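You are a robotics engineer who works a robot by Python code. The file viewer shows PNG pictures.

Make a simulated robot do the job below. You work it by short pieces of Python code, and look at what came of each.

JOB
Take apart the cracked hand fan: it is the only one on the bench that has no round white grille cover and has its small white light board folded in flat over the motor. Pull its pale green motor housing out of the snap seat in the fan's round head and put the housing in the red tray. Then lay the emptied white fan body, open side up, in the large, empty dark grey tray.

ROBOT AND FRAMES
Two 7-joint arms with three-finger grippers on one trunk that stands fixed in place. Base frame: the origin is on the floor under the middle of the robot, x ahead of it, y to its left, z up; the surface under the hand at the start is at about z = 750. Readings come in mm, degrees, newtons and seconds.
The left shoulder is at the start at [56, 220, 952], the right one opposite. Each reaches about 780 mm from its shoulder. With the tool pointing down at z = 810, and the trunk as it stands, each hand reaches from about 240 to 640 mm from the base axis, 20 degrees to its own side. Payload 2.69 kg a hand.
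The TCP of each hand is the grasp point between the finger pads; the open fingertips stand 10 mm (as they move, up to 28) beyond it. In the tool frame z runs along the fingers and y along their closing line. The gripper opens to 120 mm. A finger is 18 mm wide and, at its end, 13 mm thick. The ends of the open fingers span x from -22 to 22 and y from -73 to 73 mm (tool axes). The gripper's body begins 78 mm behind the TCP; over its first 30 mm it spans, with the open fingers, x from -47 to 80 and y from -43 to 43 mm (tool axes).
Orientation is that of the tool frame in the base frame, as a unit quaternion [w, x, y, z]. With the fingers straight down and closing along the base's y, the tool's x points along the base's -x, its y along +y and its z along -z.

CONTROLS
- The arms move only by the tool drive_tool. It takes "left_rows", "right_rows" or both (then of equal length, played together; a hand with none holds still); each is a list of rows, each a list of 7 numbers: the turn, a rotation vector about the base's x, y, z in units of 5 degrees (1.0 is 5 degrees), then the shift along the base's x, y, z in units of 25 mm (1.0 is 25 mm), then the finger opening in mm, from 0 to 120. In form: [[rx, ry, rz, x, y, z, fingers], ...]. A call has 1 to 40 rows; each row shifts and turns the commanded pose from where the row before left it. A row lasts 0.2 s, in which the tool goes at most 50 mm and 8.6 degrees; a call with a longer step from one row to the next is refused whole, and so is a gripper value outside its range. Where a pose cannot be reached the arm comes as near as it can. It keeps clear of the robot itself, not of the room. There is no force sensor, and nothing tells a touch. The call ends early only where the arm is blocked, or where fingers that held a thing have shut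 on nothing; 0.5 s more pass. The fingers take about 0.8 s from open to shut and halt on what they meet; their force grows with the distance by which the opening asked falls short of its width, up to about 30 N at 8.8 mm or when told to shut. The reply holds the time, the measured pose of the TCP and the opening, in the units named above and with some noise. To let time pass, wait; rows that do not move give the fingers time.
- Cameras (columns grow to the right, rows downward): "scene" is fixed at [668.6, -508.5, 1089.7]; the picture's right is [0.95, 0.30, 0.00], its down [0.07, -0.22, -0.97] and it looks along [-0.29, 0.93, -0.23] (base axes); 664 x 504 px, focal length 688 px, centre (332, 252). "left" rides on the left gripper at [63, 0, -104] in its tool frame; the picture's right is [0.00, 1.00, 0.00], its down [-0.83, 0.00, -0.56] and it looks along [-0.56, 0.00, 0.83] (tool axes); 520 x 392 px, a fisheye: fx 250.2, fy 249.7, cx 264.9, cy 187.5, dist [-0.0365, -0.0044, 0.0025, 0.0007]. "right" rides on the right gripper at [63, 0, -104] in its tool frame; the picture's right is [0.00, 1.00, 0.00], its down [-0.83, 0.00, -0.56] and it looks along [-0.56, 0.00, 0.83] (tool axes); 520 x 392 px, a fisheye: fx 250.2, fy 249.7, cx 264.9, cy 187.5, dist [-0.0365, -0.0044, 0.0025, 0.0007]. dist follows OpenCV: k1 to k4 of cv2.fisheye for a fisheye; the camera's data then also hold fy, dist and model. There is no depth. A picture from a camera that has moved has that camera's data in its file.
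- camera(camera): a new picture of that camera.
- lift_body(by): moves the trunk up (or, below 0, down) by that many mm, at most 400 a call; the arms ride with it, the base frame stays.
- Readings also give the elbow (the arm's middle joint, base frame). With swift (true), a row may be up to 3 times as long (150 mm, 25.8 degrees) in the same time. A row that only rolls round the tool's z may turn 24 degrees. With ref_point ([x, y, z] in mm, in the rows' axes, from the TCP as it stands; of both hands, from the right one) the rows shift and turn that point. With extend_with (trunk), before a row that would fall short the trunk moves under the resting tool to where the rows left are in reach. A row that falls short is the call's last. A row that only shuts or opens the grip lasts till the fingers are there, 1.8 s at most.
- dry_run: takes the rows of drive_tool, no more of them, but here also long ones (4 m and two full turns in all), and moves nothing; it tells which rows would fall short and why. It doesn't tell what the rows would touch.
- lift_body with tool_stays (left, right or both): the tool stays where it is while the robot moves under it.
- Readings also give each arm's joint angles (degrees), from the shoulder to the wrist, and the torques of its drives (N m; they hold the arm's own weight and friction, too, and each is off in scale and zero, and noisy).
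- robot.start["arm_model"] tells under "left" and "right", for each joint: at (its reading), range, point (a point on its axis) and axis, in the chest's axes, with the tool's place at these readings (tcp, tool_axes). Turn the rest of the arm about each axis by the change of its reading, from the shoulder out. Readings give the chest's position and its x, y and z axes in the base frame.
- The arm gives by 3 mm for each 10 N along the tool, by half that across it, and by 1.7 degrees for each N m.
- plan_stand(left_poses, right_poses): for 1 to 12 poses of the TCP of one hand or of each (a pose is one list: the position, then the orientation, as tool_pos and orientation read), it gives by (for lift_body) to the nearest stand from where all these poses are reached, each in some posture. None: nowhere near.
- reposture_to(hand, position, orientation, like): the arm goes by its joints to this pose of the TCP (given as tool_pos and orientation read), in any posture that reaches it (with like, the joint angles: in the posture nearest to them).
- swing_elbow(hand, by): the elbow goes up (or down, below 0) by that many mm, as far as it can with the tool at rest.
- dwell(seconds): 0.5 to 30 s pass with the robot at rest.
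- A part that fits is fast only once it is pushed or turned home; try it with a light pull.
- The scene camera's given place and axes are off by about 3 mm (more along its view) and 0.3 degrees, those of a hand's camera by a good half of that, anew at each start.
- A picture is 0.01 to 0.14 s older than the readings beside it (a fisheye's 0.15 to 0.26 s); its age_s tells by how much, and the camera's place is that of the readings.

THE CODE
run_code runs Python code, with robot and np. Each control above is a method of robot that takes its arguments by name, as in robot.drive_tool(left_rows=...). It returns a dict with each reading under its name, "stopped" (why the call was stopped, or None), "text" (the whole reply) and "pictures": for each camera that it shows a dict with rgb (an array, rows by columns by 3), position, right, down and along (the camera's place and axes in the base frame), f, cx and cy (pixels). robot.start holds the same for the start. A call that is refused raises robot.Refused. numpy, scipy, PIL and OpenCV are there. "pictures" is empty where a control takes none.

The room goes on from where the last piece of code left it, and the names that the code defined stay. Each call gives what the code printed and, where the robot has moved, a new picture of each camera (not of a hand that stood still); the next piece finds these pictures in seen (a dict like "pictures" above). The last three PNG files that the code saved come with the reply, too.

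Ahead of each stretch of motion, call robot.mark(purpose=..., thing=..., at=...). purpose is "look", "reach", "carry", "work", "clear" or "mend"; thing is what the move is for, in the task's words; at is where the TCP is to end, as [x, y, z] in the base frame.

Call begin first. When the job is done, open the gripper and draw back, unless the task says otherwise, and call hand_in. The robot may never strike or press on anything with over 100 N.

Request:
begin()

```text
The code runs in /workdir/runs/start0.
time_s: 0.0
left_tool_pos: [417.2, 377.1, 1065.4]
left_orientation: [-0.001, 0.001, 1.0, 0.0]
left_width: 120.0
left_joint angles: [169.6, -9.2, -73.1, 58.6, 42.8, -110.2, -50.4]
left_joint torques: [10.36, -3.26, -5.31, -1.99, -0.05, 0.14, 0.07]
left_elbow: [246.3, 201.5, 1173.0]
right_tool_pos: [439.9, -34.8, 983.7]
right_orientation: [-0.001, -0.001, 1.0, -0.001]
right_width: 119.8
right_joint angles: [165.7, 7.8, 65.8, 68.3, -41.6, -95.3, 52.6]
right_joint torques: [17.16, 3.06, 5.21, -5.32, 0.02, 0.19, 0.2]
right_elbow: [264.3, -234.3, 1157.4]
trunk travel left (down, up): [-324.0, 114.0]
chest position: [38.5, 1.5, 961.9]
chest axes: [[0.8786, -0.0002, -0.4776], [0.0002, 1.0, 0.0], [0.4776, -0.0001, 0.8786]]
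at 0 s; pictures: scene, right, left
```

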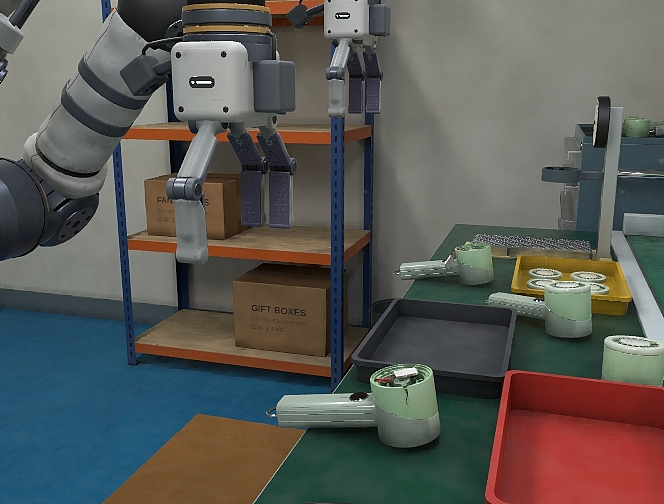

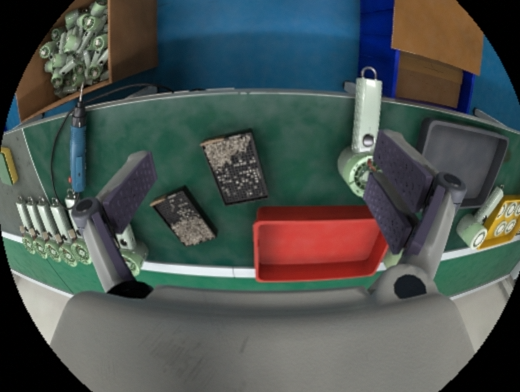

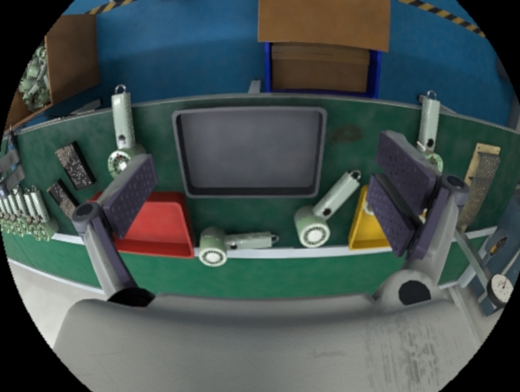

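```python
from PIL import Image
import cv2
print(robot.start.keys())
P=robot.start['pictures']
for k,v in P.items():
    print(k,{a:b for a,b in v.items() if a!='rgb'})
print(robot.start['arm_model'])
def crop(p,box,s,name):
    im=Image.fromarray(p['rgb'] if isinstance(p,dict) else p).crop(box)
    im=im.resize((int(im.width*s),int(im.height*s)),Image.BICUBIC); im.save(name)
crop(P['scene'],(250,340,470,470),5,'a.png')
crop(P['scene'],(370,210,664,400),4,'b.png')
crop(P['right'],(300,50,440,230),6,'c.png')
```

```text
dict_keys(['stopped', 'text', 'time_s', 'left_tool_pos', 'left_orientation', 'left_width', 'left_joint angles', 'left_joint torques', 'left_elbow', 'right_tool_pos', 'right_orientation', 'right_width', 'right_joint angles', 'right_joint torques', 'right_elbow', 'trunk travel left (down, up)', 'chest position', 'chest axes', 'pictures', 'arm_model'])
scene {'position': array([ 668.6, -508.5, 1089.7]), 'right': array([0.9537, 0.3007, 0.    ]), 'down': array([ 0.0691, -0.2192, -0.9732]), 'along': array([-0.2926,  0.9282, -0.2298]), 'f': 687.8, 'cx': 332.0, 'cy': 252.0, 'age_s': 0.115}
right {'position': array([ 376.6,  -36.5, 1089.5]), 'right': array([-0.0034,  1.    , -0.0014]), 'down': array([0.8312, 0.0036, 0.5558]), 'along': array([ 5.558e-01,  8.000e-04, -8.312e-01]), 'f': 250.2, 'cx': 264.9, 'cy': 187.5, 'fy': 249.7, 'dist': array([-0.0365, -0.0044,  0.0025,  0.0007]), 'model': 'fisheye', 'age_s': 0.206}
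left {'position': array([ 354.3,  377.3, 1171.7]), 'right': array([6.2e-03, 1.0e+00, 6.0e-04]), 'down': array([ 0.8309, -0.0055,  0.5563]), 'along': array([ 0.5563, -0.003 , -0.8309]), 'f': 250.2, 'cx': 264.9, 'cy': 187.5, 'fy': 249.7, 'dist': array([-0.0365, -0.0044,  0.0025,  0.0007]), 'model': 'fisheye', 'age_s': 0.191}
{'left': {'at': [169.6, -9.19, -73.08, 58.58, 42.81, -110.18, -50.41], 'range': [[-66.0, 170.0], [-23.0, 147.0], [-147.0, 147.0], [2.0, 144.0], [-164.0, 164.0], [-115.0, 115.0], [-172.0, 172.0]], 'point': [[20.0, 154.2, 0.0], [20.0, 220.2, 0.0], [35.6, 206.3, 84.8], [80.8, 200.4, 285.5], [111.5, 244.8, 358.2], [177.4, 376.9, 466.0], [203.7, 376.9, 417.7]], 'axis': [[0.0, -1.0, 0.0], [-0.9836, 0.0, 0.1806], [-0.1783, 0.1598, -0.9709], [-0.9326, 0.2872, 0.2185], [-0.3607, -0.7226, -0.5896], [0.6764, -0.638, 0.3681], [-0.4782, -0.0004, 0.8782]], 'slides': [False, False, False, False, False, False, False], 'tcp': [282.8, 377.0, 272.5], 'tool_axes': [[-0.8782, 0.0008, -0.4782], [0.0005, 1.0, 0.0007], [0.4782, 0.0004, -0.8782]]}, 'right': {'at': [165.71, 7.76, 65.81, 68.34, -41.58, -95.33, 52.55], 'range': [[-66.0, 170.0], [-23.0, 147.0], [-147.0, 147.0], [2.0, 144.0], [-164.0, 164.0], [-115.0, 115.0], [-172.0, 172.0]], 'point': [[20.0, -154.2, 0.0], [20.0, -220.2, 0.0], [41.4, -232.0, 83.9], [103.3, -233.9, 280.1], [147.2, -179.0, 337.1], [236.4, -34.5, 405.0], [262.7, -34.5, 356.7]], 'axis': [[0.0, -1.0, 0.0], [0.9691, 0.0, -0.2469], [0.2446, -0.135, 0.9602], [-0.8703, 0.406, 0.2788], [0.4876, 0.7902, 0.3712], [0.6972, -0.6083, 0.3793], [0.478, 0.0002, -0.8783]], 'slides': [False, False, False, False, False, False, False], 'tcp': [341.7, -34.5, 211.4], 'tool_axes': [[-0.8783, 0.0004, -0.478], [0.0002, 1.0, 0.0003], [0.478, 0.0002, -0.8783]]}}
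at 0 s; pictures: a.png, b.png, c.png
```

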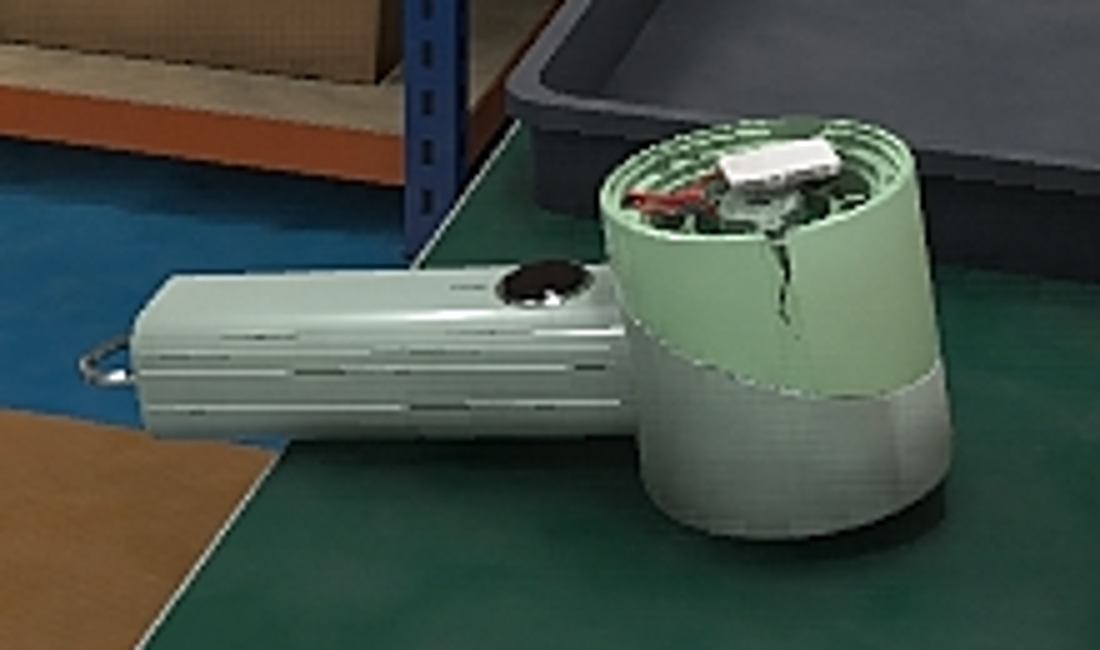

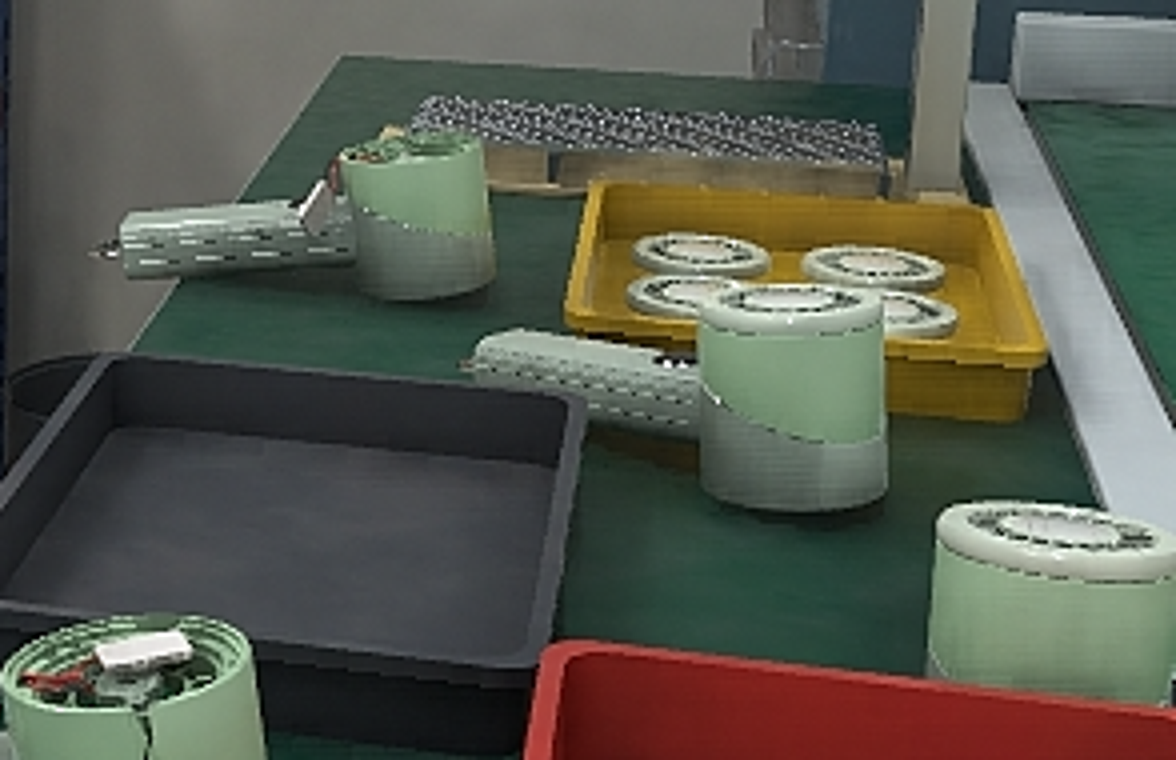

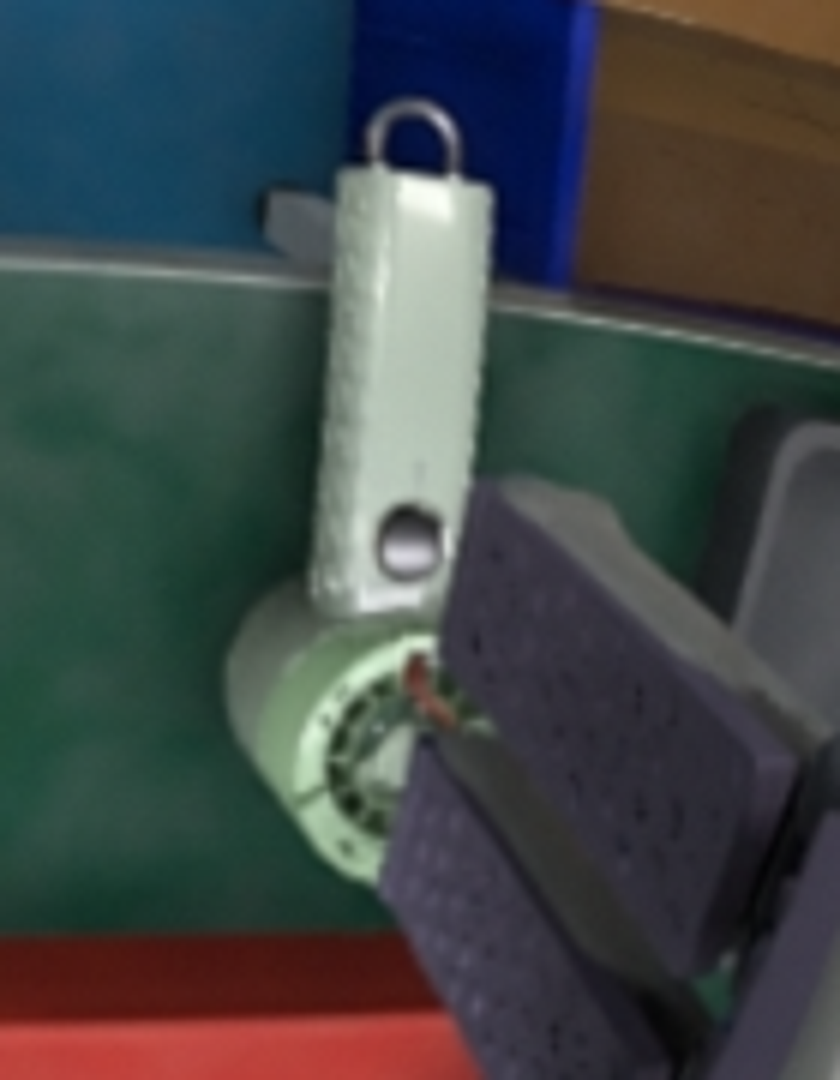

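```python
from scipy.spatial.transform import Rotation as Rot
from scipy.optimize import least_squares
def snap(cam,n=6):
    ps=[robot.camera(camera=cam)['pictures'][cam] for i in range(n)]
    p=dict(ps[-1]); p['rgb']=np.mean([q['rgb'].astype(float) for q in ps],0).round().astype(np.uint8)
    for k in ['position','right','down','along']:
        p[k]=np.mean([q[k] for q in ps],0)
    return p
def ray(p,u,v):
    if p.get('model')=='fisheye':
        x=(u-p['cx'])/p['f']; y=(v-p['cy'])/p['fy']; td=np.hypot(x,y); t=td; k=p['dist']
        for i in range(20): t=td/(1+k[0]*t**2+k[1]*t**4+k[2]*t**6+k[3]*t**8)
        d=np.array([x/td*np.sin(t),y/td*np.sin(t),np.cos(t)])
    else: d=np.array([(u-p['cx'])/p['f'],(v-p['cy'])/p['f'],1])
    d=d[0]*p['right']+d[1]*p['down']+d[2]*p['along']; return d/np.linalg.norm(d)
def proj(p,X):
    X=np.atleast_2d(X)-p['position']; x=X@p['right'];y=X@p['down'];z=X@p['along']
    if p.get('model')=='fisheye':
        r=np.hypot(x,y)+1e-9;t=np.arctan2(r,z);k=p['dist'];td=t*(1+k[0]*t**2+k[1]*t**4+k[2]*t**6+k[3]*t**8)
        return np.c_[p['cx']+p['f']*td*x/r,p['cy']+p['fy']*td*y/r]
    return np.c_[p['cx']+p['f']*x/z,p['cy']+p['f']*y/z]
def onz(p,u,v,z):
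    d=ray(p,u,v); return p['position']+d*(z-p['position'][2])/d[2]
def tri(*obs):
    A=np.zeros((3,3));b=np.zeros(3)
    for p,u,v in obs:
        d=ray(p,u,v);M=np.eye(3)-np.outer(d,d);A+=M;b+=M@p['position']
    X=np.linalg.solve(A,b); return X.round(1),[ (proj(p,X)[0]-[u,v]).round(1) for p,u,v in obs]
S0=snap('scene');R0=snap('right');L0=snap('left')
crop(L0,(80,70,180,200),8,'a.png')
crop(L0,(0,0,520,392),2.5,'b.png')
crop(R0,(0,0,520,392),2.5,'c.png')
```

```text
at 0 s; pictures: a.png, b.png, c.png
```

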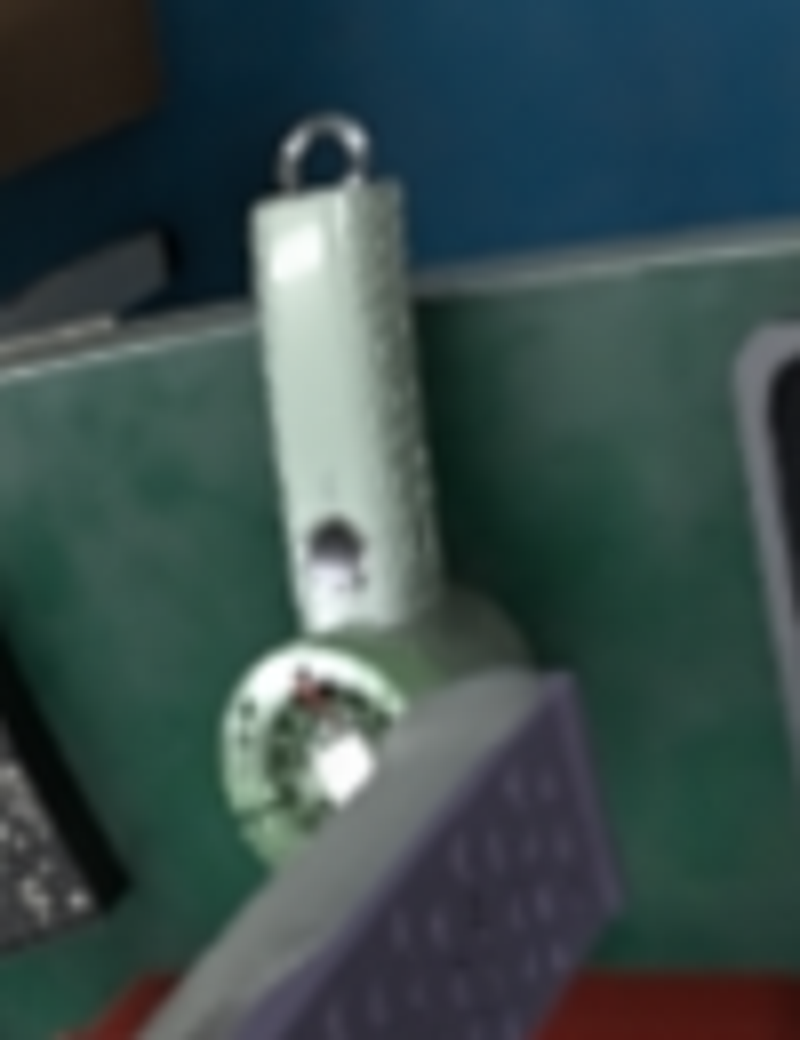

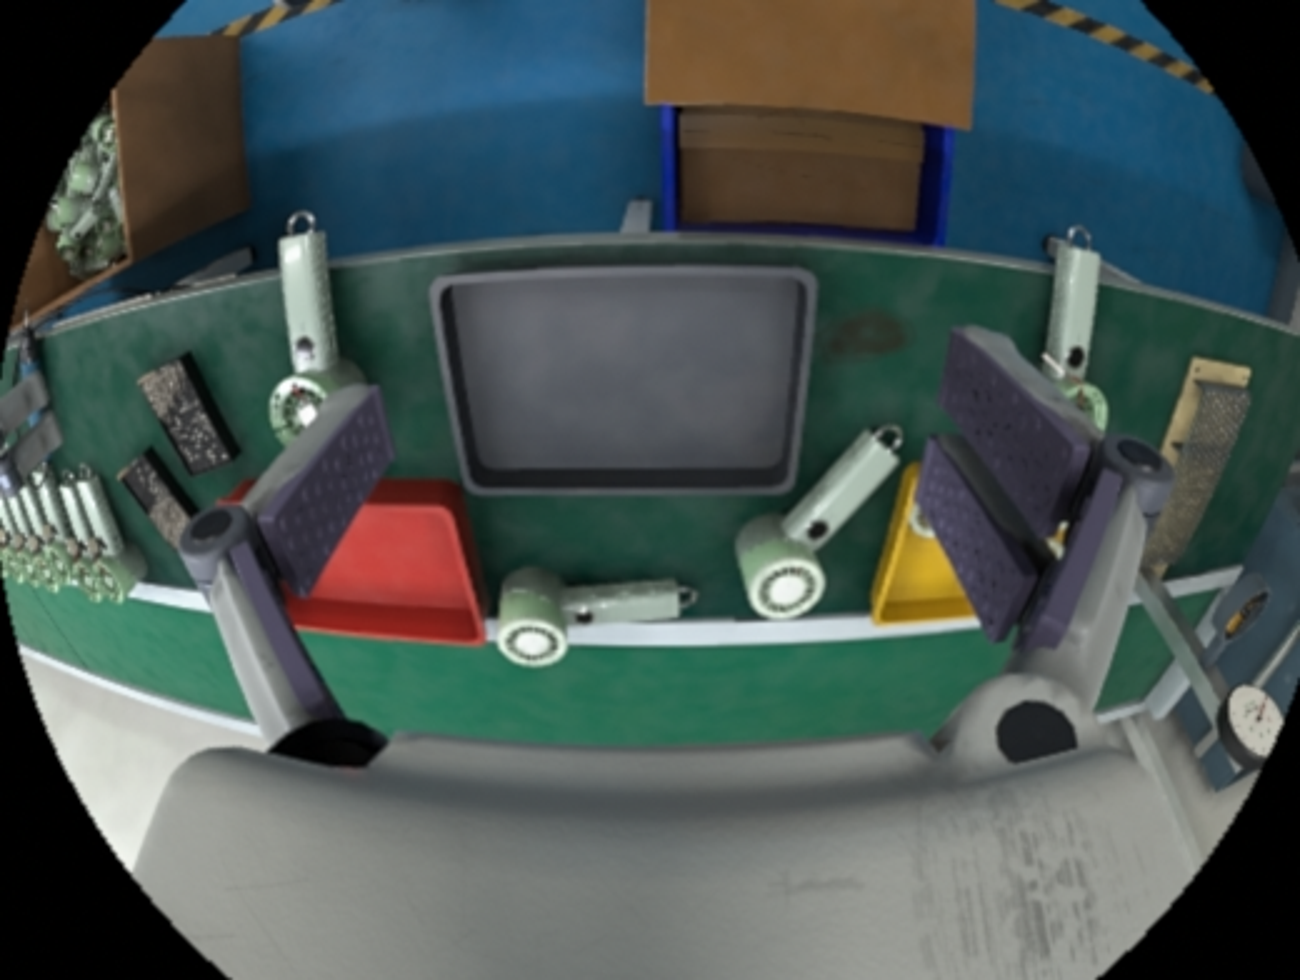

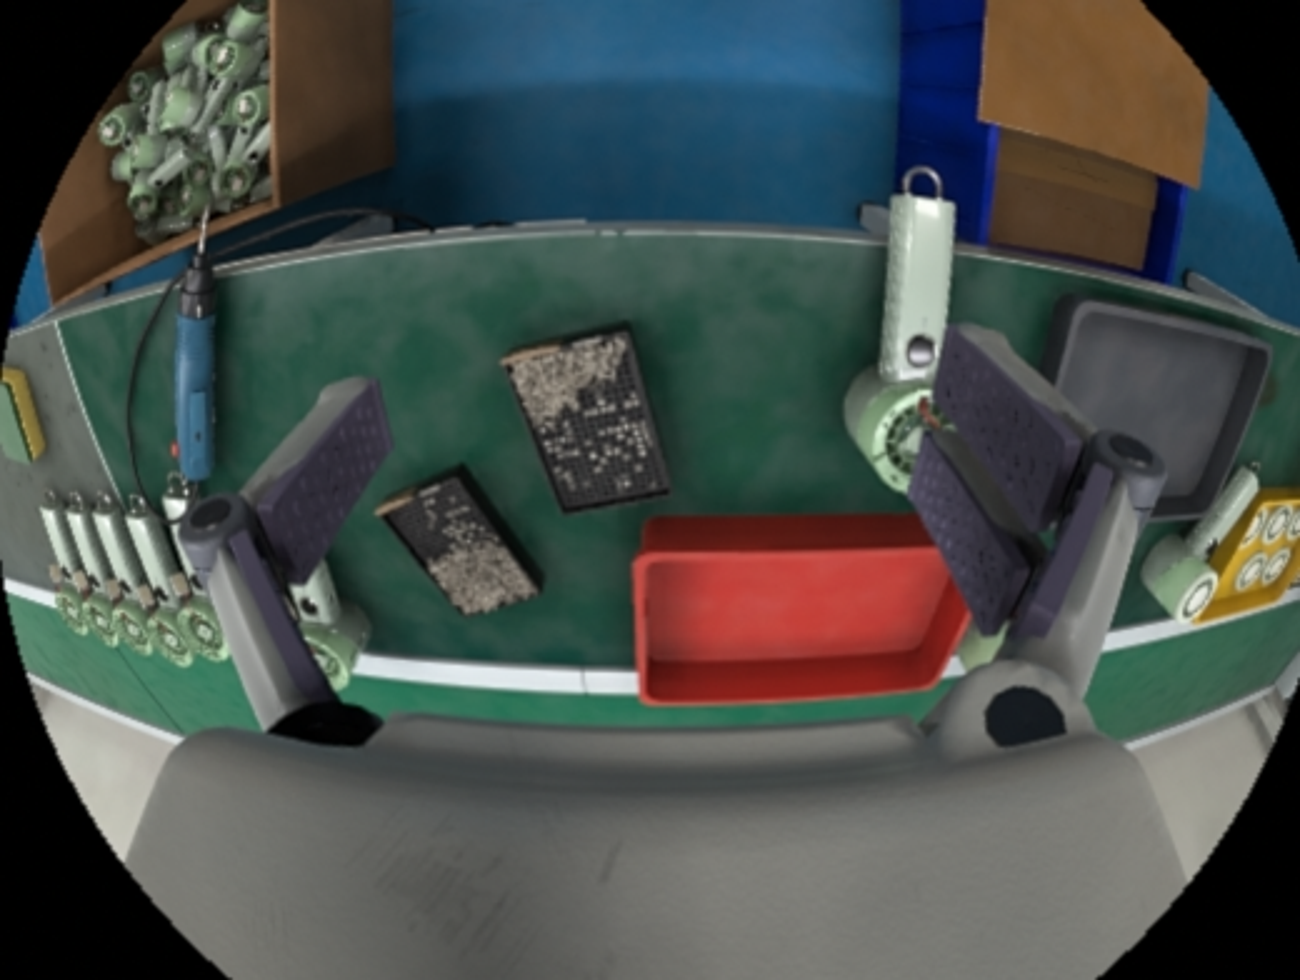

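```python
def cs(x,y): return (S0,250+x/5,340+y/5)
def cr(x,y): return (R0,300+x/6-.5,50+y/6-.5)
def cl(x,y): return (L0,80+x/8-.5,70+y/8-.5)
print('button',tri(cs(545,282),cr(410,542),cl(335,555)))
print('ring tip',tri(cs(84,364),cr(413,104),cl(322,122)))
print('crack',tri(cs(778,238),cr(298,802),cl(243,820)))
print('board',tri(cs(780,158),cl(345,770)))
print('wire',tri(cs(632,200),cr(415,660),cl(305,678)))
def L(x,y): return (L0,x/2.5-.5,y/2.5-.5)
def R(x,y): return (R0,x/2.5-.5,y/2.5-.5)
print('grey near-right',tri((S0,352,359),L(433,280),R(1078,303)))
print('grey near-left',tri((S0,394,298),L(812,270),R(1270,345)))
print('grey far-left',tri((S0,516,309),L(795,490)))
print('grey far-right',tri((S0,506,378),L(468,492)))
print('red near-left',tri((S0,507,371),L(450,506)))
for z in (790,800,810):
  print(z,[onz(*R(*q),z).round() for q in [(636,553),(642,702),(935,688),(800,548)]],[onz(*L(*q),z).round() for q in [(450,506),(484,643)]])
print('edge',[onz(*R(*q),750).round() for q in [(600,233),(850,242),(1000,255)]],onz(S0,255,502,750),onz(S0,306,430,750))
crop(S0,(255,350,455,460),6,'a.png')
```

```text
button (array([500.5, 108.1, 787.8]), [array([-2.1,  1.9]), array([1.3, 1.5]), array([-0.2,  0.2])])
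ring tip (array([400.7, 107.2, 756.1]), [array([-1.4,  1.2]), array([1.2, 1.2]), array([-0.3, -0. ])])
crack (array([553.7,  79.5, 817.2]), [array([-1.6,  1.9]), array([1. , 1.6]), array([-0.2, -0.1])])
board (array([544.9, 116.8, 818. ]), [array([-3.1,  0.8]), array([0.6, 1.6])])
wire (array([520.4, 105.1, 809.5]), [array([-0.6,  2. ]), array([1.4, 1.6]), array([-0.6, -0.5])])
grey near-right (array([461.8, 220. , 779. ]), [array([-1.4,  2.3]), array([-0.5,  0.4]), array([1.6, 1.2])])
grey near-left (array([459.3, 472. , 778.2]), [array([0.8, 2.6]), array([-1.3, -0.6]), array([2. , 0.8])])
grey far-left (array([636.7, 479. , 779.9]), [array([-0.2,  0.1]), array([0. , 0.2])])
grey far-right (array([638.1, 219.3, 780.7]), [array([-1.2,  0.6]), array([0.2, 0.7])])
red near-left (array([640.2, 206.9, 794.9]), [array([-0.2,  0.1]), array([0. , 0.2])])
790 [array([641., -54., 790.]), array([807., -53., 790.]), array([809., 206., 790.]), array([637.,  52., 790.])] [array([644., 205., 790.]), array([812., 200., 790.])]
800 [array([632., -53., 800.]), array([793., -53., 800.]), array([795., 198., 800.]), array([628.,  49., 800.])] [array([636., 209., 800.]), array([800., 205., 800.])]
810 [array([623., -52., 810.]), array([779., -52., 810.]), array([780., 190., 810.]), array([620.,  46., 810.])] [array([628., 214., 810.]), array([788., 209., 810.])]
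edge [array([448., -71., 750.]), array([449.,  68., 750.]), array([445., 168., 750.])] [450.7332127  -34.13621059 750.        ] [449.42460946  98.1050364  750.        ]
at 0 s; pictures: a.png
```

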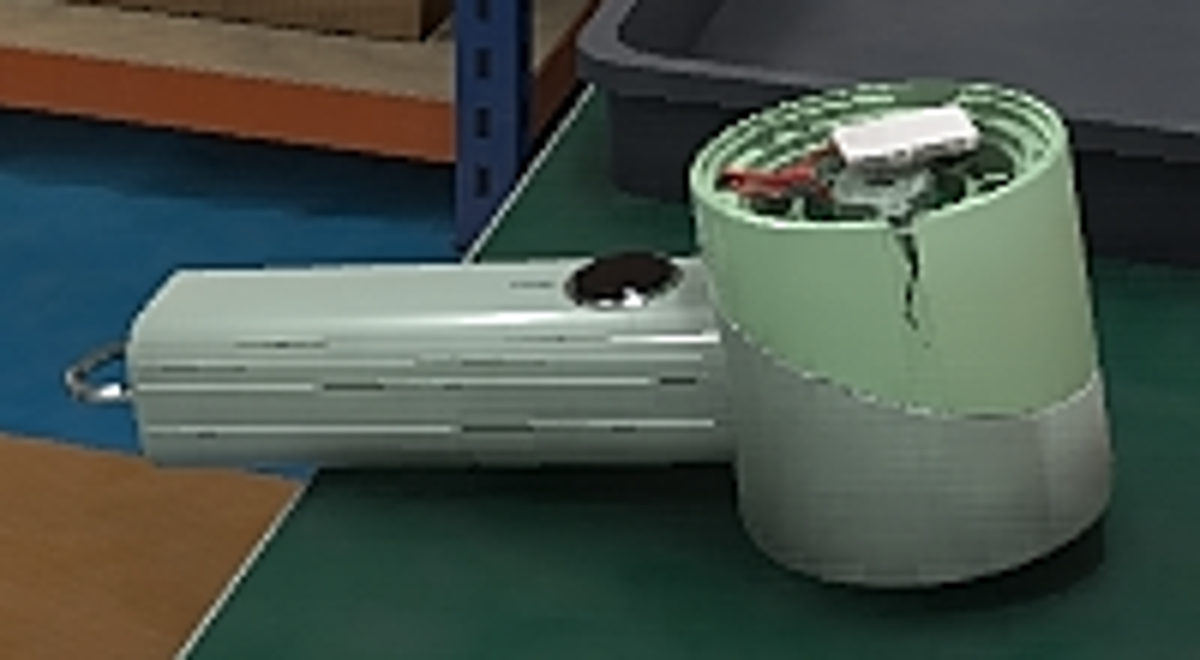

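```python
def cs(x,y): return (S0,255+x/6-.5,350+y/6-.5)
top=[cs(*q) for q in [(692,190),(700,162),(740,127),(800,102),(870,86),(1000,86),(1045,100),(1068,130),(1050,165),(1000,192),(930,215),(860,227),(790,228),(730,218)]]
top+=[cr(*q) for q in [(430,632),(380,645),(330,690),(300,745),(293,800),(310,845),(345,875),(375,885)]]
top+=[cl(*q) for q in [(320,645),(270,655),(235,700),(222,760),(235,820),(270,865),(370,665),(400,705)]]
bot=[cs(*q) for q in [(742,510),(770,550),(830,578),(900,587),(980,578),(1050,552),(1100,512),(1110,480)]]
bot+=[cr(*q) for q in [(300,575),(255,605),(228,660),(228,705)]]+[cl(*q) for q in [(450,585),(500,610),(530,660)]]
def circ_res(obs,c,n,r):
    out=[]
    a=np.cross(n,[0,1,0]);a/=np.linalg.norm(a);b=np.cross(n,a);t=np.linspace(0,2*np.pi,1440)
    X=c+r*(np.outer(np.cos(t),a)+np.outer(np.sin(t),b))
    cache={}
    for p,u,v in obs:
        if id(p) not in cache: cache[id(p)]=proj(p,X)
        U=cache[id(p)]; i=np.argmin(np.linalg.norm(U-[u,v],axis=1)); i=min(i,len(U)-2)
        tt=U[i+1]-U[i];tt/=np.linalg.norm(tt); d=U[i]-[u,v]; out.append(tt[0]*d[1]-tt[1]*d[0])
    return out
def f(x,top,bot):
    n=np.array([x[3],x[4],1]);n/=np.linalg.norm(n)
    return circ_res(top,x[:3],n,x[5])+circ_res(bot,x[:3]-n*x[6],n,x[7])
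s=least_squares(f,[545,107,815,-.15,0,29,62,30],args=(top,bot),diff_step=None);print(s.x.round(3),np.degrees(np.arctan(s.x[3:5])),np.std(s.fun))
# handle points
for nm,q,y in [('top far edge end',(178,270),118),('top far edge head',(600,259),118),('bottom near end',(150,464),95),('bottom near head',(730,462),95),('seam near',(720,322),90),('seam mid',(950,413),78),('seam far',(1100,370),113)]:
    p,u,v=cs(*q);d=ray(p,u,v);print(nm,(p['position']+d*(y-p['position'][1])/d[1]).round(1))
for q,z in [((335,170),750),((495,185),768),((385,168),770),((310,590),767),((470,480),782)]: print(onz(*cr(*q),z).round(1))
for q,z in [((250,205),768),((400,182),750),((300,620),785),((442,600),767)]: print(onz(*cl(*q),z).round(1))
```

```text
[ 5.42991e+02  1.08652e+02  8.17801e+02 -1.83000e-01  1.70000e-02
  3.18540e+01  5.96940e+01  3.15930e+01] [-10.3650822    0.98973691] 1.1000159889705219
top far edge end [418.1 118.  776.1]
top far edge head [495.2 118.  788.9]
bottom near end [421.5  95.  750.7]
bottom near head [523.9  95.  767.1]
seam near [523.1  90.  794.2]
seam mid [563.1  78.  790.1]
seam far [581.2 113.  783.6]
[418.7  89.4 750. ]
[414.4 123.2 768. ]
[414.2  94.  770. ]
[521.3  90.7 767. ]
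[483.8 121.3 782. ]
[415.8  90.8 768. ]
[420.3 124.  750. ]
[517.1  91.1 785. ]
[522.7 123.3 767. ]
at 0 s; pictures: none, as the robot has not moved
```

```python
D=Rot.from_matrix(np.diag([-1.,1,-1]))
def q(Rr): x=Rr.as_quat(); return [float(x[3]),float(x[0]),float(x[1]),float(x[2])]
def rq(o): return Rot.from_quat([o[1],o[2],o[3],o[0]])
def Rz(a): return Rot.from_euler('z',a,degrees=True)
def Ry(a): return Rot.from_euler('y',a,degrees=True)
def Rx(a): return Rot.from_euler('x',a,degrees=True)
for lean in (0,10,20,25,30,35,40):
    r=robot.plan_stand(right_poses=[[700,10,805]+q(Rz(20)*Ry(-lean)*D)]);print('R',lean,r['text'][:400])
for lean in (0,10,20,25,30,35):
    r=robot.plan_stand(left_poses=[[700,140,805]+q(Rz(-7)*Ry(-lean)*D)]);print('L',lean,r['text'][:400])
print(robot.dry_run(right_rows=[[0,0,0,260/25,45/25,-178/25,120]])['text'])
```

```text
R 0 by: None
R 10 by: None
R 20 by: None
R 25 by: None
R 30 by: None
R 35 by: None
R 40 by: None
L 0 by: None
L 10 by: None
L 20 by: None
L 25 by: None
L 30 by: None
L 35 by: 0.0
right hand would fall short: row 1 (row 1: the arm is stretched; short by 182.0 mm and 0.0 degrees; no clear posture reaches the last pose from here; with extend_with the robot looks for a place from which the rows are in reach)
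at 0 s; pictures: scene
```

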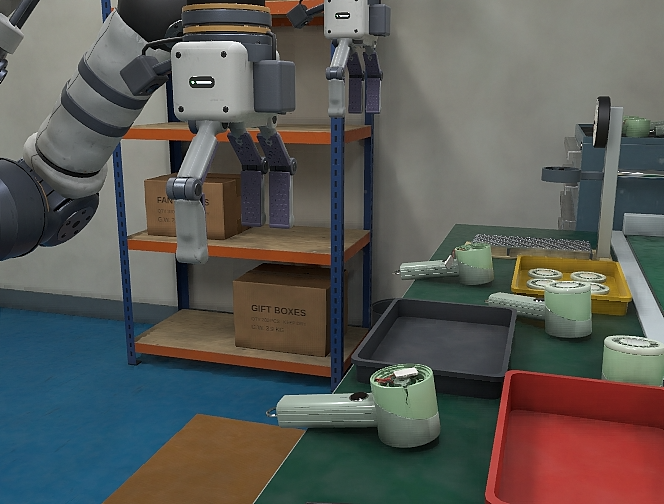

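```python
from scipy.spatial.transform import Slerp
st=robot.start
cur={h:[np.array(st[h+'_tool_pos'],float),rq(st[h+'_orientation']),120.] for h in ('left','right')}
def sm(t): t=np.clip(t,0,1); return t*t*(3-2*t)
def bez(P,s):
    P=[np.array(p,float) for p in P]
    while len(P)>1: P=[(1-s)*a+s*b for a,b in zip(P[:-1],P[1:])]
    return P[0]
def path(a,b,n,ctrl=(),rot=(0,1),grip=(0,1)):
    p0,R0_,w0=a;p1,R1,w1=b; rv=(R1*R0_.inv()).as_rotvec(); rows=[];pp=np.array(p0,float);sp=0
    for i in range(1,n+1):
        t=i/n;p=bez([p0,*ctrl,p1],sm(t));s=sm((t-rot[0])/(rot[1]-rot[0]));g=np.clip((t-grip[0])/(grip[1]-grip[0]),0,1)
        rows.append([*map(float,np.degrees(rv*(s-sp))/5),*map(float,(p-pp)/25),float(w0+(w1-w0)*g)]);pp=p;sp=s
    return rows
def mx(rows): r=np.array(rows); return (np.linalg.norm(r[:,:3],axis=1).max()*5).round(1),(np.linalg.norm(r[:,3:6],axis=1).max()*25).round(1)
def show(r):
    print('stopped',r['stopped'],'t',r['time_s'])
    for h in ('left','right'):
        print(h,r[h+'_tool_pos'],'cmd',cur[h][0].round(1),'rot err',np.degrees((rq(r[h+'_orientation'])*cur[h][1].inv()).as_rotvec()).round(2),'w',r[h+'_width'],'\n  q',r[h+'_joint angles'],'tq',r[h+'_joint torques'],'elbow',r[h+'_elbow'])
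def toolpts(pos,Rr,X): return np.array(pos)+Rr.apply(X)
print(proj(L0,toolpts(cur['left'][0],cur['left'][1],[[22,60,10],[4,60,10],[-4,60,10],[-22,60,10],[9,-60,10],[-9,-60,10]]))*2.5)
RL=Ry(-25)*D
Lg=[np.array([485,107,788.]),RL,60]
Lpre=[Lg[0]-RL.apply([0,0,80]),RL,66]
for yaw in (-90,-105):
    Lh=[np.array([490,115,835.]),Rz(yaw)*RL,60]
    Lt=[np.array([548,350,795.]),Rz(yaw)*RL,60]
    Rw=[np.array([465,-35,965.]),Rz(180+yaw)*Ry(-25)*D,95]
    Rg=[np.array([480,55,865.]),Rw[1],95]
    Ru=[np.array([480,30,915.]),Rw[1],95]
    Rt=[np.array([685,15,810.]),Rz(20)*Ry(-37)*D,95]
    Ra=[np.array([670,10,875.]),Rz(20)*Ry(-40)*D,95]
    l=path(cur['left'],Lpre,6)+path(Lpre,Lg,2)+path(Lg,Lh,6)+path(Lh,Lh,12)+path(Lh,Lt,4)
    r=path(cur['right'],Rw,6)+path(Rw,Rw,8)+path(Rw,Rg,3)+path(Rg,Ru,2)+path(Ru,Ra,5)+path(Ra,Rt,2)+path(Rt,Rt,4)
    print(yaw,robot.dry_run(left_rows=l,right_rows=r)['text'])
```

```text
[[945.93958903 322.84354451]
 [931.28261671 397.27904473]
 [924.42148586 428.02298757]
 [908.75869587 491.53032863]
 [389.97778321 379.4681915 ]
 [405.95975442 448.44310372]]
-90 left hand would fall short: row 2, 3, 4, 5, 6, 7, 8, 9, 10, 11, 12, 13, 14, 15, 16, 17, 18, 19, 20, 21, 22, 23, 24, 25, 26, 27, 28, 29 (row 2: the arm would meet the robot's body; short by 32.0 mm and 2.0 degrees; another posture of the arm reaches the last pose; with extend_with the robot looks for a place from which the rows are in reach)
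-105 left hand would fall short: row 2, 3, 4, 5, 6, 7, 8, 9, 10, 11, 12, 13, 14, 15, 16, 17, 18, 19, 20, 21, 22, 23, 24, 25, 26, 27, 28 (row 2: the arm would meet the robot's body; short by 32.0 mm and 2.0 degrees; another posture of the arm reaches the last pose; with extend_with the robot looks for a place from which the rows are in reach)
at 0 s; pictures: scene
```

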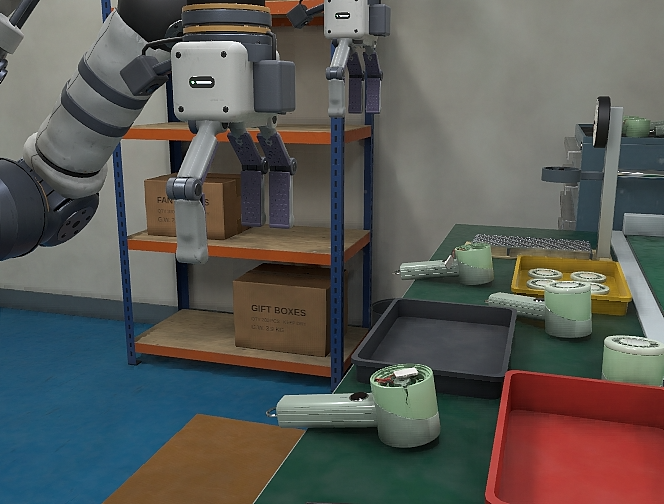

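```python
Rw=[np.array([465,-45,965.]),Rz(90)*Ry(-25)*D,95]
import re
def dr(**k):
    t=robot.dry_run(**k)['text'];return t
for nm,ctrl,rot in [('straight',[],(0,1)),('down first',[[440,377,900]],(0,1)),('down first2',[[440,377,880]],(0,.5)),('mid',[[450,300,900]],(0,.6)),('fwd',[[500,330,900]],(0,1)),('late rot',[[450,300,900]],(.4,1))]:
    l=path(cur['left'],Lpre,16,ctrl,rot);r=path(cur['right'],Rw,16)
    print(nm,mx(l),mx(r),dr(left_rows=l,right_rows=r),'\n   alone:',dr(left_rows=l))
```

```text
straight (np.float64(2.3), np.float64(31.8)) (np.float64(8.6), np.float64(3.1)) left hand would fall short: row 5, 6, 7, 8, 9, 10, 11, 12, 13, 14, 15, 16 (row 5: the arm would meet the robot's body; short by 15.0 mm and 1.0 degrees; another posture of the arm reaches the last pose; with extend_with the robot looks for a place from which the rows are in reach) 
   alone: left hand would fall short: row 5, 6, 7, 8, 9, 10, 11, 12, 13, 14, 15, 16 (row 5: the arm would meet the robot's body; short by 15.0 mm and 1.0 degrees; another posture of the arm reaches the last pose; with extend_with the robot looks for a place from which the rows are in reach)
down first (np.float64(2.3), np.float64(35.5)) (np.float64(8.6), np.float64(3.1)) left hand would fall short: row 7, 8, 9, 10, 11, 12, 13, 14, 15, 16 (row 7: the arm would meet the robot's body; short by 26.0 mm and 2.0 degrees; another posture of the arm reaches the last pose; with extend_with the robot looks for a place from which the rows are in reach) 
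   alone: left hand would fall short: row 7, 8, 9, 10, 11, 12, 13, 14, 15, 16 (row 7: the arm would meet the robot's body; short by 26.0 mm and 2.0 degrees; another posture of the arm reaches the last pose; with extend_with the robot looks for a place from which the rows are in reach)
down first2 (np.float64(4.6), np.float64(35.0)) (np.float64(8.6), np.float64(3.1)) left hand would fall short: row 5, 6, 7, 8, 9, 10, 11, 12, 13, 14, 15, 16 (row 5: the arm would meet the robot's body; short by 25.0 mm and 5.0 degrees; another posture of the arm reaches the last pose; with extend_with the robot looks for a place from which the rows are in reach) 
   alone: left hand would fall short: row 5, 6, 7, 8, 9, 10, 11, 12, 13, 14, 15, 16 (row 5: the arm would meet the robot's body; short by 25.0 mm and 5.0 degrees; another posture of the arm reaches the last pose; with extend_with the robot looks for a place from which the rows are in reach)
mid (np.float64(3.9), np.float64(31.9)) (np.float64(8.6), np.float64(3.1)) left hand would fall short: row 5, 6, 7, 8, 9, 10, 11, 12, 13, 14, 15, 16 (row 5: the arm would meet the robot's body; short by 23.0 mm and 3.0 degrees; another posture of the arm reaches the last pose; with extend_with the robot looks for a place from which the rows are in reach) 
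   alone: left hand would fall short: row 5, 6, 7, 8, 9, 10, 11, 12, 13, 14, 15, 16 (row 5: the arm would meet the robot's body; short by 23.0 mm and 3.0 degrees; another posture of the arm reaches the last pose; with extend_with the robot looks for a place from which the rows are in reach)
fwd (np.float64(2.3), np.float64(32.6)) (np.float64(8.6), np.float64(3.1)) left hand would fall short: row 7, 8, 9, 10, 11, 12, 13, 14, 15, 16 (row 7: the arm would meet the robot's body; short by 25.0 mm and 2.0 degrees; another posture of the arm reaches the last pose; with extend_with the robot looks for a place from which the rows are in reach) 
   alone: left hand would fall short: row 7, 8, 9, 10, 11, 12, 13, 14, 15, 16 (row 7: the arm would meet the robot's body; short by 25.0 mm and 2.0 degrees; another posture of the arm reaches the last pose; with extend_with the robot looks for a place from which the rows are in reach)
late rot (np.float64(3.9), np.float64(31.9)) (np.float64(8.6), np.float64(3.1)) left hand would fall short: row 7, 8, 9, 10, 11, 12, 13, 14, 15, 16 (row 7: the arm would meet the robot's body; short by 29.0 mm and 0.0 degrees; another posture of the arm reaches the last pose; with extend_with the robot looks for a place from which the rows are in reach) 
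   alone: left hand would fall short: row 7, 8, 9, 10, 11, 12, 13, 14, 15, 16 (row 7: the arm would meet the robot's body; short by 29.0 mm and 0.0 degrees; another posture of the arm reaches the last pose; with extend_with the robot looks for a place from which the rows are in reach)
at 0 s; pictures: scene
```

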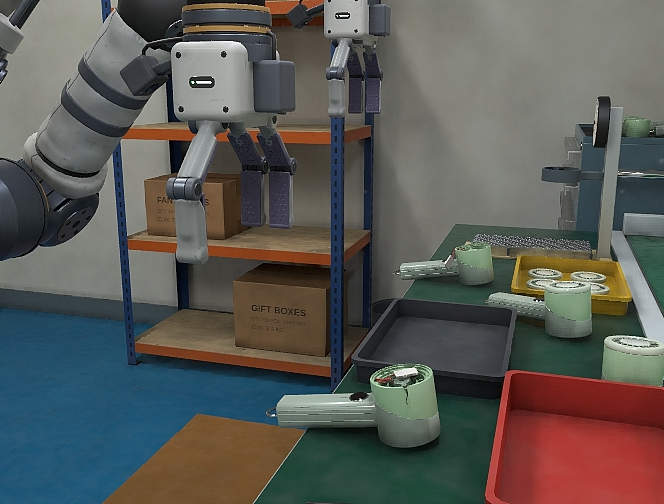

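```python
AM=st['arm_model']; CP=np.array(st['chest position']); CA=np.array(st['chest axes']).T
def fk(h,qq):
    m=AM[h];Rm=np.eye(3);t=np.zeros(3);pts=[];axs=[]
    for i in range(7):
        p=np.array(m['point'][i]);a=np.array(m['axis'][i]);a=a/np.linalg.norm(a)
        pts.append(CP+CA@(Rm@p+t));axs.append(CA@Rm@a)
        Ri=Rot.from_rotvec(a*np.radians(qq[i]-m['at'][i])).as_matrix()
        t=t+Rm@(p-Ri@p);Rm=Rm@Ri
    return CP+CA@(Rm@np.array(m['tcp'])+t),Rot.from_matrix(CA@Rm@np.array(m['tool_axes']).T),np.array(pts),np.array(axs)
print(fk('left',st['left_joint angles'])[0],fk('left',st['left_joint angles'])[2].round())
def ik(h,pose,q0,ez=None):
    lo,hi=np.array(AM[h]['range']).T
    def f(x):
        p,Rr,pts,_=fk(h,x)
        return np.r_[p-pose[0],300*(Rr*pose[1].inv()).as_rotvec(),0.01*(x-q0),0 if ez is None else .3*(pts[3][2]-ez)]
    s=least_squares(f,np.clip(q0,lo+.1,hi-.1),bounds=(lo,hi));return s.x,np.linalg.norm(s.fun[:6]),fk(h,s.x)[2][3]
q0=np.array(st['left_joint angles'])
Lh=[np.array([490,115,835.]),Rz(-90)*RL,60];Lt=[np.array([548,350,795.]),Rz(-90)*RL,60]
for ez in (1130,1100,1050,1000,950):
    for nm,po in [('pre',Lpre),('g',Lg),('h',Lh),('t',Lt)]:
        x,e,el=ik('left',po,np.array([140,25,-60,90,40,-60,-50.]),ez);print(ez,nm,x.round(),round(e,1),el.round())
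qr=np.array(st['right_joint angles'])
Rg[1]=Ru[1]=Rw[1]
for nm,po in [('w',Rw),('g',Rg),('u',Ru),('a',Ra),('t',Rt)]:
    qr,e,el=ik('right',po,qr);print(nm,qr.round(),round(e,1),el.round())
```

```text
[ 417.03133598  378.40818759 1066.26729257] [[  56.  156.  952.]
 [  56.  222.  952.]
 [ 110.  208. 1019.]
 [ 246.  202. 1174.]
 [ 308.  246. 1223.]
 [ 417.  378. 1287.]
 [ 417.  378. 1232.]]
1130 pre [170. -23.  -4.  83.  23. -46.  -1.] 117.5 [ 246.  110. 1145.]
1130 g [162.  20.  44. 113. -87. -48.  85.] 0.0 [ 274.  304. 1130.]
1130 h [164.  23.  32.  88. -16. -54. -72.] 0.0 [ 265.  324. 1130.]
1130 t [ 150.   21.  -12.   51.   23.  -79. -121.] 9.5 [ 300.  331. 1071.]
1100 pre [170. -23.  -4.  83.  23. -46.  -0.] 117.5 [ 246.  110. 1145.]
1100 g [155.  26.  53. 113. -93. -57.  85.] 0.0 [ 285.  328. 1100.]
1100 h [157.  31.  45.  88. -32. -58. -61.] 0.0 [ 272.  353. 1100.]
1100 t [ 149.   21.  -12.   49.   23.  -80. -120.] 6.1 [ 303.  333. 1064.]
1050 pre [170. -23.  -4.  83.  23. -46.  -0.] 117.5 [ 246.  110. 1145.]
1050 g [ 143.   32.   68.  113. -100.  -70.   83.] 0.0 [ 299.  353. 1050.]
1050 h [145.  38.  67.  88. -51. -67. -49.] 0.0 [ 282.  380. 1050.]
1050 t [ 146.   26.   -1.   44.   12.  -82. -115.] 0.0 [ 301.  348. 1050.]
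1000 pre [170. -23.  -4.  83.  23. -46.  -0.] 117.5 [ 246.  110. 1145.]
1000 g [ 130.   34.   84.  113. -106.  -82.   80.] 0.0 [ 308.  363. 1000.]
1000 h [130.  40.  89.  88. -65. -78. -43.] 0.0 [ 292.  389. 1000.]
1000 t [134.  43.  63.  44. -45. -88. -94.] 0.0 [ 281.  403. 1000.]
950 pre [170. -23.  -4.  83.  23. -46.   0.] 117.5 [ 246.  110. 1145.]
950 g [ 117.   34.   99.  113. -112.  -92.   77.] 0.0 [313. 363. 950.]
950 h [116.  38. 110.  88. -77. -89. -39.] 0.0 [301. 382. 950.]
950 t [ 124.   24.  -10.    2.   31. -105. -111.] 16.2 [322. 344. 951.]
w [149.  28.  86.  79. -51. -84. -35.] 0.0 [ 291. -330. 1086.]
g [139.  14.  81.  77. -58. -69. -31.] 0.0 [ 329. -262. 1049.]
u [143.  17.  84.  75. -54. -76. -32.] 0.0 [ 318. -275. 1069.]
a [141.   4.  65.  56. -80. -50.  34.] 0.0 [ 331. -213. 1053.]
t [132.  -1.  65.  45. -79. -49.  28.] 0.0 [ 341. -187. 1008.]
at 0 s; pictures: none, as the robot has not moved
```

```python
for ez in (1100,1070,1040):
    x,e,el=ik('left',Lpre,np.array([150,35,65,115,-95,-70,80.]),ez);print(ez,x.round(),round(e,1),el.round())
    for s_ in np.linspace(0,1,9):
        p,Rr,pts,_=fk('left',q0+(x-q0)*s_);print('  ',p.round(),Rr.apply([0,0,1]).round(2),'el',pts[3].round(),'wr',pts[5].round())
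r=path(cur['right'],Rw,10)+path(Rw,Rg,6)+path(Rg,Ru,3)+path(Ru,Ra,12)+path(Ra,Rt,4)
print(dr(right_rows=r))
```

```text
1100 [156.  33.  70. 117. -87. -74.  82.] 0.0 [ 268.  359. 1100.]
   [ 417.  378. 1066.] [ 0.  0. -1.] el [ 246.  202. 1174.] wr [ 417.  378. 1287.]
   [396. 386. 978.] [-0.28 -0.1  -0.96] el [ 259.  225. 1163.] wr [ 457.  407. 1189.]
   [368. 376. 906.] [-0.53 -0.11 -0.84] el [ 269.  246. 1152.] wr [ 483.  399. 1092.]
   [344. 358. 853.] [-0.69 -0.   -0.73] el [ 276.  265. 1140.] wr [ 495.  359. 1013.]
   [335. 336. 813.] [-0.71  0.18 -0.68] el [ 280.  283. 1130.] wr [492. 298. 962.]
   [347. 304. 785.] [-0.59  0.34 -0.74] el [ 282.  301. 1121.] wr [476. 229. 947.]
   [378. 254. 773.] [-0.32  0.39 -0.86] el [ 280.  319. 1113.] wr [447. 167. 964.]
   [418. 184. 794.] [ 0.05  0.27 -0.96] el [ 276.  338. 1106.] wr [ 407.  125. 1006.]
   [451. 107. 861.] [ 0.42 -0.   -0.91] el [ 268.  359. 1100.] wr [ 358.  107. 1060.]
1070 [147.  35.  80. 117. -91. -81.  82.] 0.0 [ 282.  366. 1070.]
   [ 417.  378. 1066.] [ 0.  0. -1.] el [ 246.  202. 1174.] wr [ 417.  378. 1287.]
   [395. 380. 970.] [-0.31 -0.12 -0.94] el [ 263.  226. 1159.] wr [ 464.  406. 1178.]
   [363. 366. 895.] [-0.59 -0.13 -0.8 ] el [ 276.  247. 1143.] wr [ 492.  393. 1071.]
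   [335. 345. 842.] [-0.76 -0.01 -0.65] el [ 286.  267. 1127.] wr [502. 346. 985.]
   [323. 322. 803.] [-0.78  0.2  -0.59] el [ 292.  285. 1113.] wr [495. 279. 934.]
   [334. 290. 774.] [-0.64  0.38 -0.67] el [ 295.  304. 1100.] wr [474. 207. 922.]
   [366. 240. 763.] [-0.36  0.42 -0.84] el [ 294.  323. 1089.] wr [444. 148. 948.]
   [410. 174. 787.] [ 0.02  0.28 -0.96] el [ 290.  344. 1079.] wr [405. 113. 999.]
   [451. 107. 861.] [ 0.42 -0.   -0.91] el [ 282.  366. 1070.] wr [ 358.  107. 1060.]
1040 [139.  36.  89. 117. -95. -89.  82.] 0.0 [ 293.  369. 1040.]
   [ 417.  378. 1066.] [ 0.  0. -1.] el [ 246.  202. 1174.] wr [ 417.  378. 1287.]
   [394. 375. 963.] [-0.35 -0.13 -0.93] el [ 267.  226. 1155.] wr [ 471.  403. 1167.]
   [358. 355. 885.] [-0.65 -0.14 -0.75] el [ 284.  247. 1135.] wr [ 500.  385. 1050.]
   [327. 332. 832.] [-0.82  0.   -0.57] el [ 296.  266. 1114.] wr [507. 331. 959.]
   [313. 308. 795.] [-0.83  0.23 -0.51] el [ 303.  285. 1096.] wr [495. 257. 907.]
   [323. 276. 766.] [-0.67  0.42 -0.61] el [ 307.  303. 1079.] wr [471. 183. 901.]
   [356. 226. 756.] [-0.38  0.45 -0.81] el [ 307.  323. 1065.] wr [439. 127. 934.]
   [403. 163. 782.] [ 0.01  0.28 -0.96] el [ 302.  345. 1052.] wr [402. 100. 993.]
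   [451. 107. 861.] [ 0.42 -0.   -0.91] el [ 293.  369. 1040.] wr [ 358.  107. 1060.]
every row is in reach
at 0 s; pictures: scene
```

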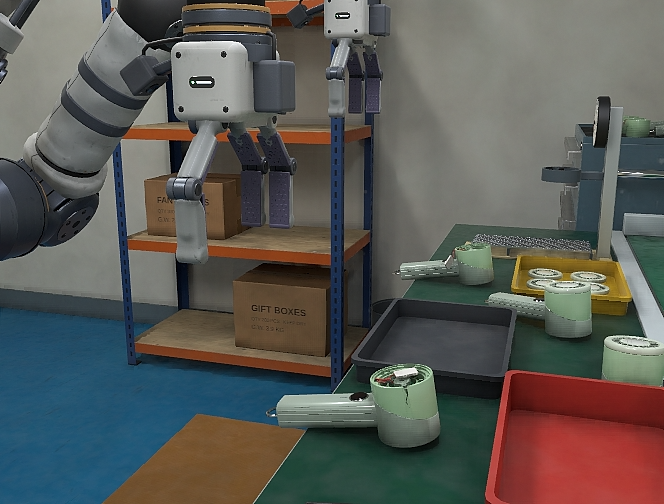

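```python
for pos,lean in [([435,240,965],12),([435,240,965],25),([440,200,950],25),([445,260,990],25),([450,220,980],25),([450,220,980],35),([430,300,1010],25)]:
  for ez in (1150,1130,1100):
    po=[np.array(pos,float),Ry(-lean)*D]
    x,e,el=ik('left',po,np.array([160,25,65,100,-70,-80,70.]),ez)
    T=np.array([fk('left',q0+(x-q0)*s_)[0] for s_ in np.linspace(0,1,21)])
    d=(T[-1]-T[0]);d/=np.linalg.norm(d);dev=np.linalg.norm(np.cross(T-T[0],d),axis=1).max()
    print(pos,lean,ez,x.round(),round(e,1),el.round(),'dev',dev.round(),'minz',T[:,2].min().round(),'len',np.linalg.norm(np.diff(T,axis=0),axis=1).sum().round())
```

```text
[435, 240, 965] 12 1150 [170.  47.  66.  99. -64. -93.  47.] 2.1 [ 200.  418. 1115.] dev 146.0 minz 867.0 len 392.0
[435, 240, 965] 12 1130 [170.  48.  67. 100. -64. -93.  47.] 1.0 [ 199.  419. 1114.] dev 146.0 minz 867.0 len 392.0
[435, 240, 965] 12 1100 [165.  49.  74. 100. -67. -96.  49.] 0.0 [ 208.  424. 1100.] dev 149.0 minz 860.0 len 407.0
[435, 240, 965] 25 1150 [170.  54.  71. 112. -75. -88.  55.] 3.7 [ 183.  442. 1097.] dev 179.0 minz 843.0 len 458.0
[435, 240, 965] 25 1130 [170.  54.  71. 113. -75. -88.  55.] 2.4 [ 182.  443. 1096.] dev 179.0 minz 842.0 len 458.0
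[435, 240, 965] 25 1100 [170.  55.  71. 113. -75. -88.  55.] 0.4 [ 181.  445. 1095.] dev 179.0 minz 842.0 len 459.0
[440, 200, 950] 25 1150 [170.  48.  68. 114. -74. -82.  62.] 2.3 [ 198.  420. 1114.] dev 185.0 minz 835.0 len 475.0
[440, 200, 950] 25 1130 [170.  48.  68. 114. -75. -82.  62.] 1.1 [ 198.  421. 1113.] dev 186.0 minz 834.0 len 475.0
[440, 200, 950] 25 1100 [165.  49.  75. 114. -77. -86.  62.] 0.0 [ 206.  425. 1100.] dev 189.0 minz 829.0 len 487.0
[445, 260, 990] 25 1150 [170.  54.  73. 106. -74. -91.  49.] 3.5 [ 182.  442. 1097.] dev 178.0 minz 857.0 len 440.0
[445, 260, 990] 25 1130 [170.  55.  73. 106. -74. -91.  49.] 2.3 [ 181.  444. 1096.] dev 178.0 minz 856.0 len 441.0
[445, 260, 990] 25 1100 [170.  55.  74. 106. -74. -91.  49.] 0.3 [ 180.  445. 1095.] dev 178.0 minz 856.0 len 442.0
[450, 220, 980] 25 1150 [170.  49.  71. 107. -73. -87.  55.] 2.3 [ 196.  423. 1113.] dev 183.0 minz 852.0 len 455.0
[450, 220, 980] 25 1130 [170.  49.  71. 107. -73. -87.  55.] 1.1 [ 195.  424. 1112.] dev 184.0 minz 851.0 len 455.0
[450, 220, 980] 25 1100 [165.  50.  77. 108. -75. -90.  56.] 0.0 [ 203.  427. 1100.] dev 188.0 minz 845.0 len 468.0
[450, 220, 980] 35 1150 [170.  53.  73. 117. -83. -83.  62.] 3.4 [ 185.  439. 1101.] dev 210.0 minz 833.0 len 507.0
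[450, 220, 980] 35 1130 [170.  54.  73. 117. -83. -83.  62.] 2.1 [ 184.  440. 1100.] dev 211.0 minz 832.0 len 508.0
[450, 220, 980] 35 1100 [170.  54.  73. 118. -83. -83.  62.] 0.1 [ 183.  442. 1098.] dev 211.0 minz 831.0 len 509.0
[430, 300, 1010] 25 1150 [170.  60.  78. 103. -74. -98.  43.] 4.7 [ 167.  459. 1083.] dev 165.0 minz 870.0 len 421.0
[430, 300, 1010] 25 1130 [170.  60.  78. 103. -75. -98.  43.] 3.4 [ 167.  460. 1082.] dev 164.0 minz 869.0 len 421.0
[430, 300, 1010] 25 1100 [170.  60.  78. 104. -75. -98.  43.] 1.4 [ 165.  461. 1080.] dev 163.0 minz 869.0 len 423.0
at 0 s; pictures: none, as the robot has not moved
```

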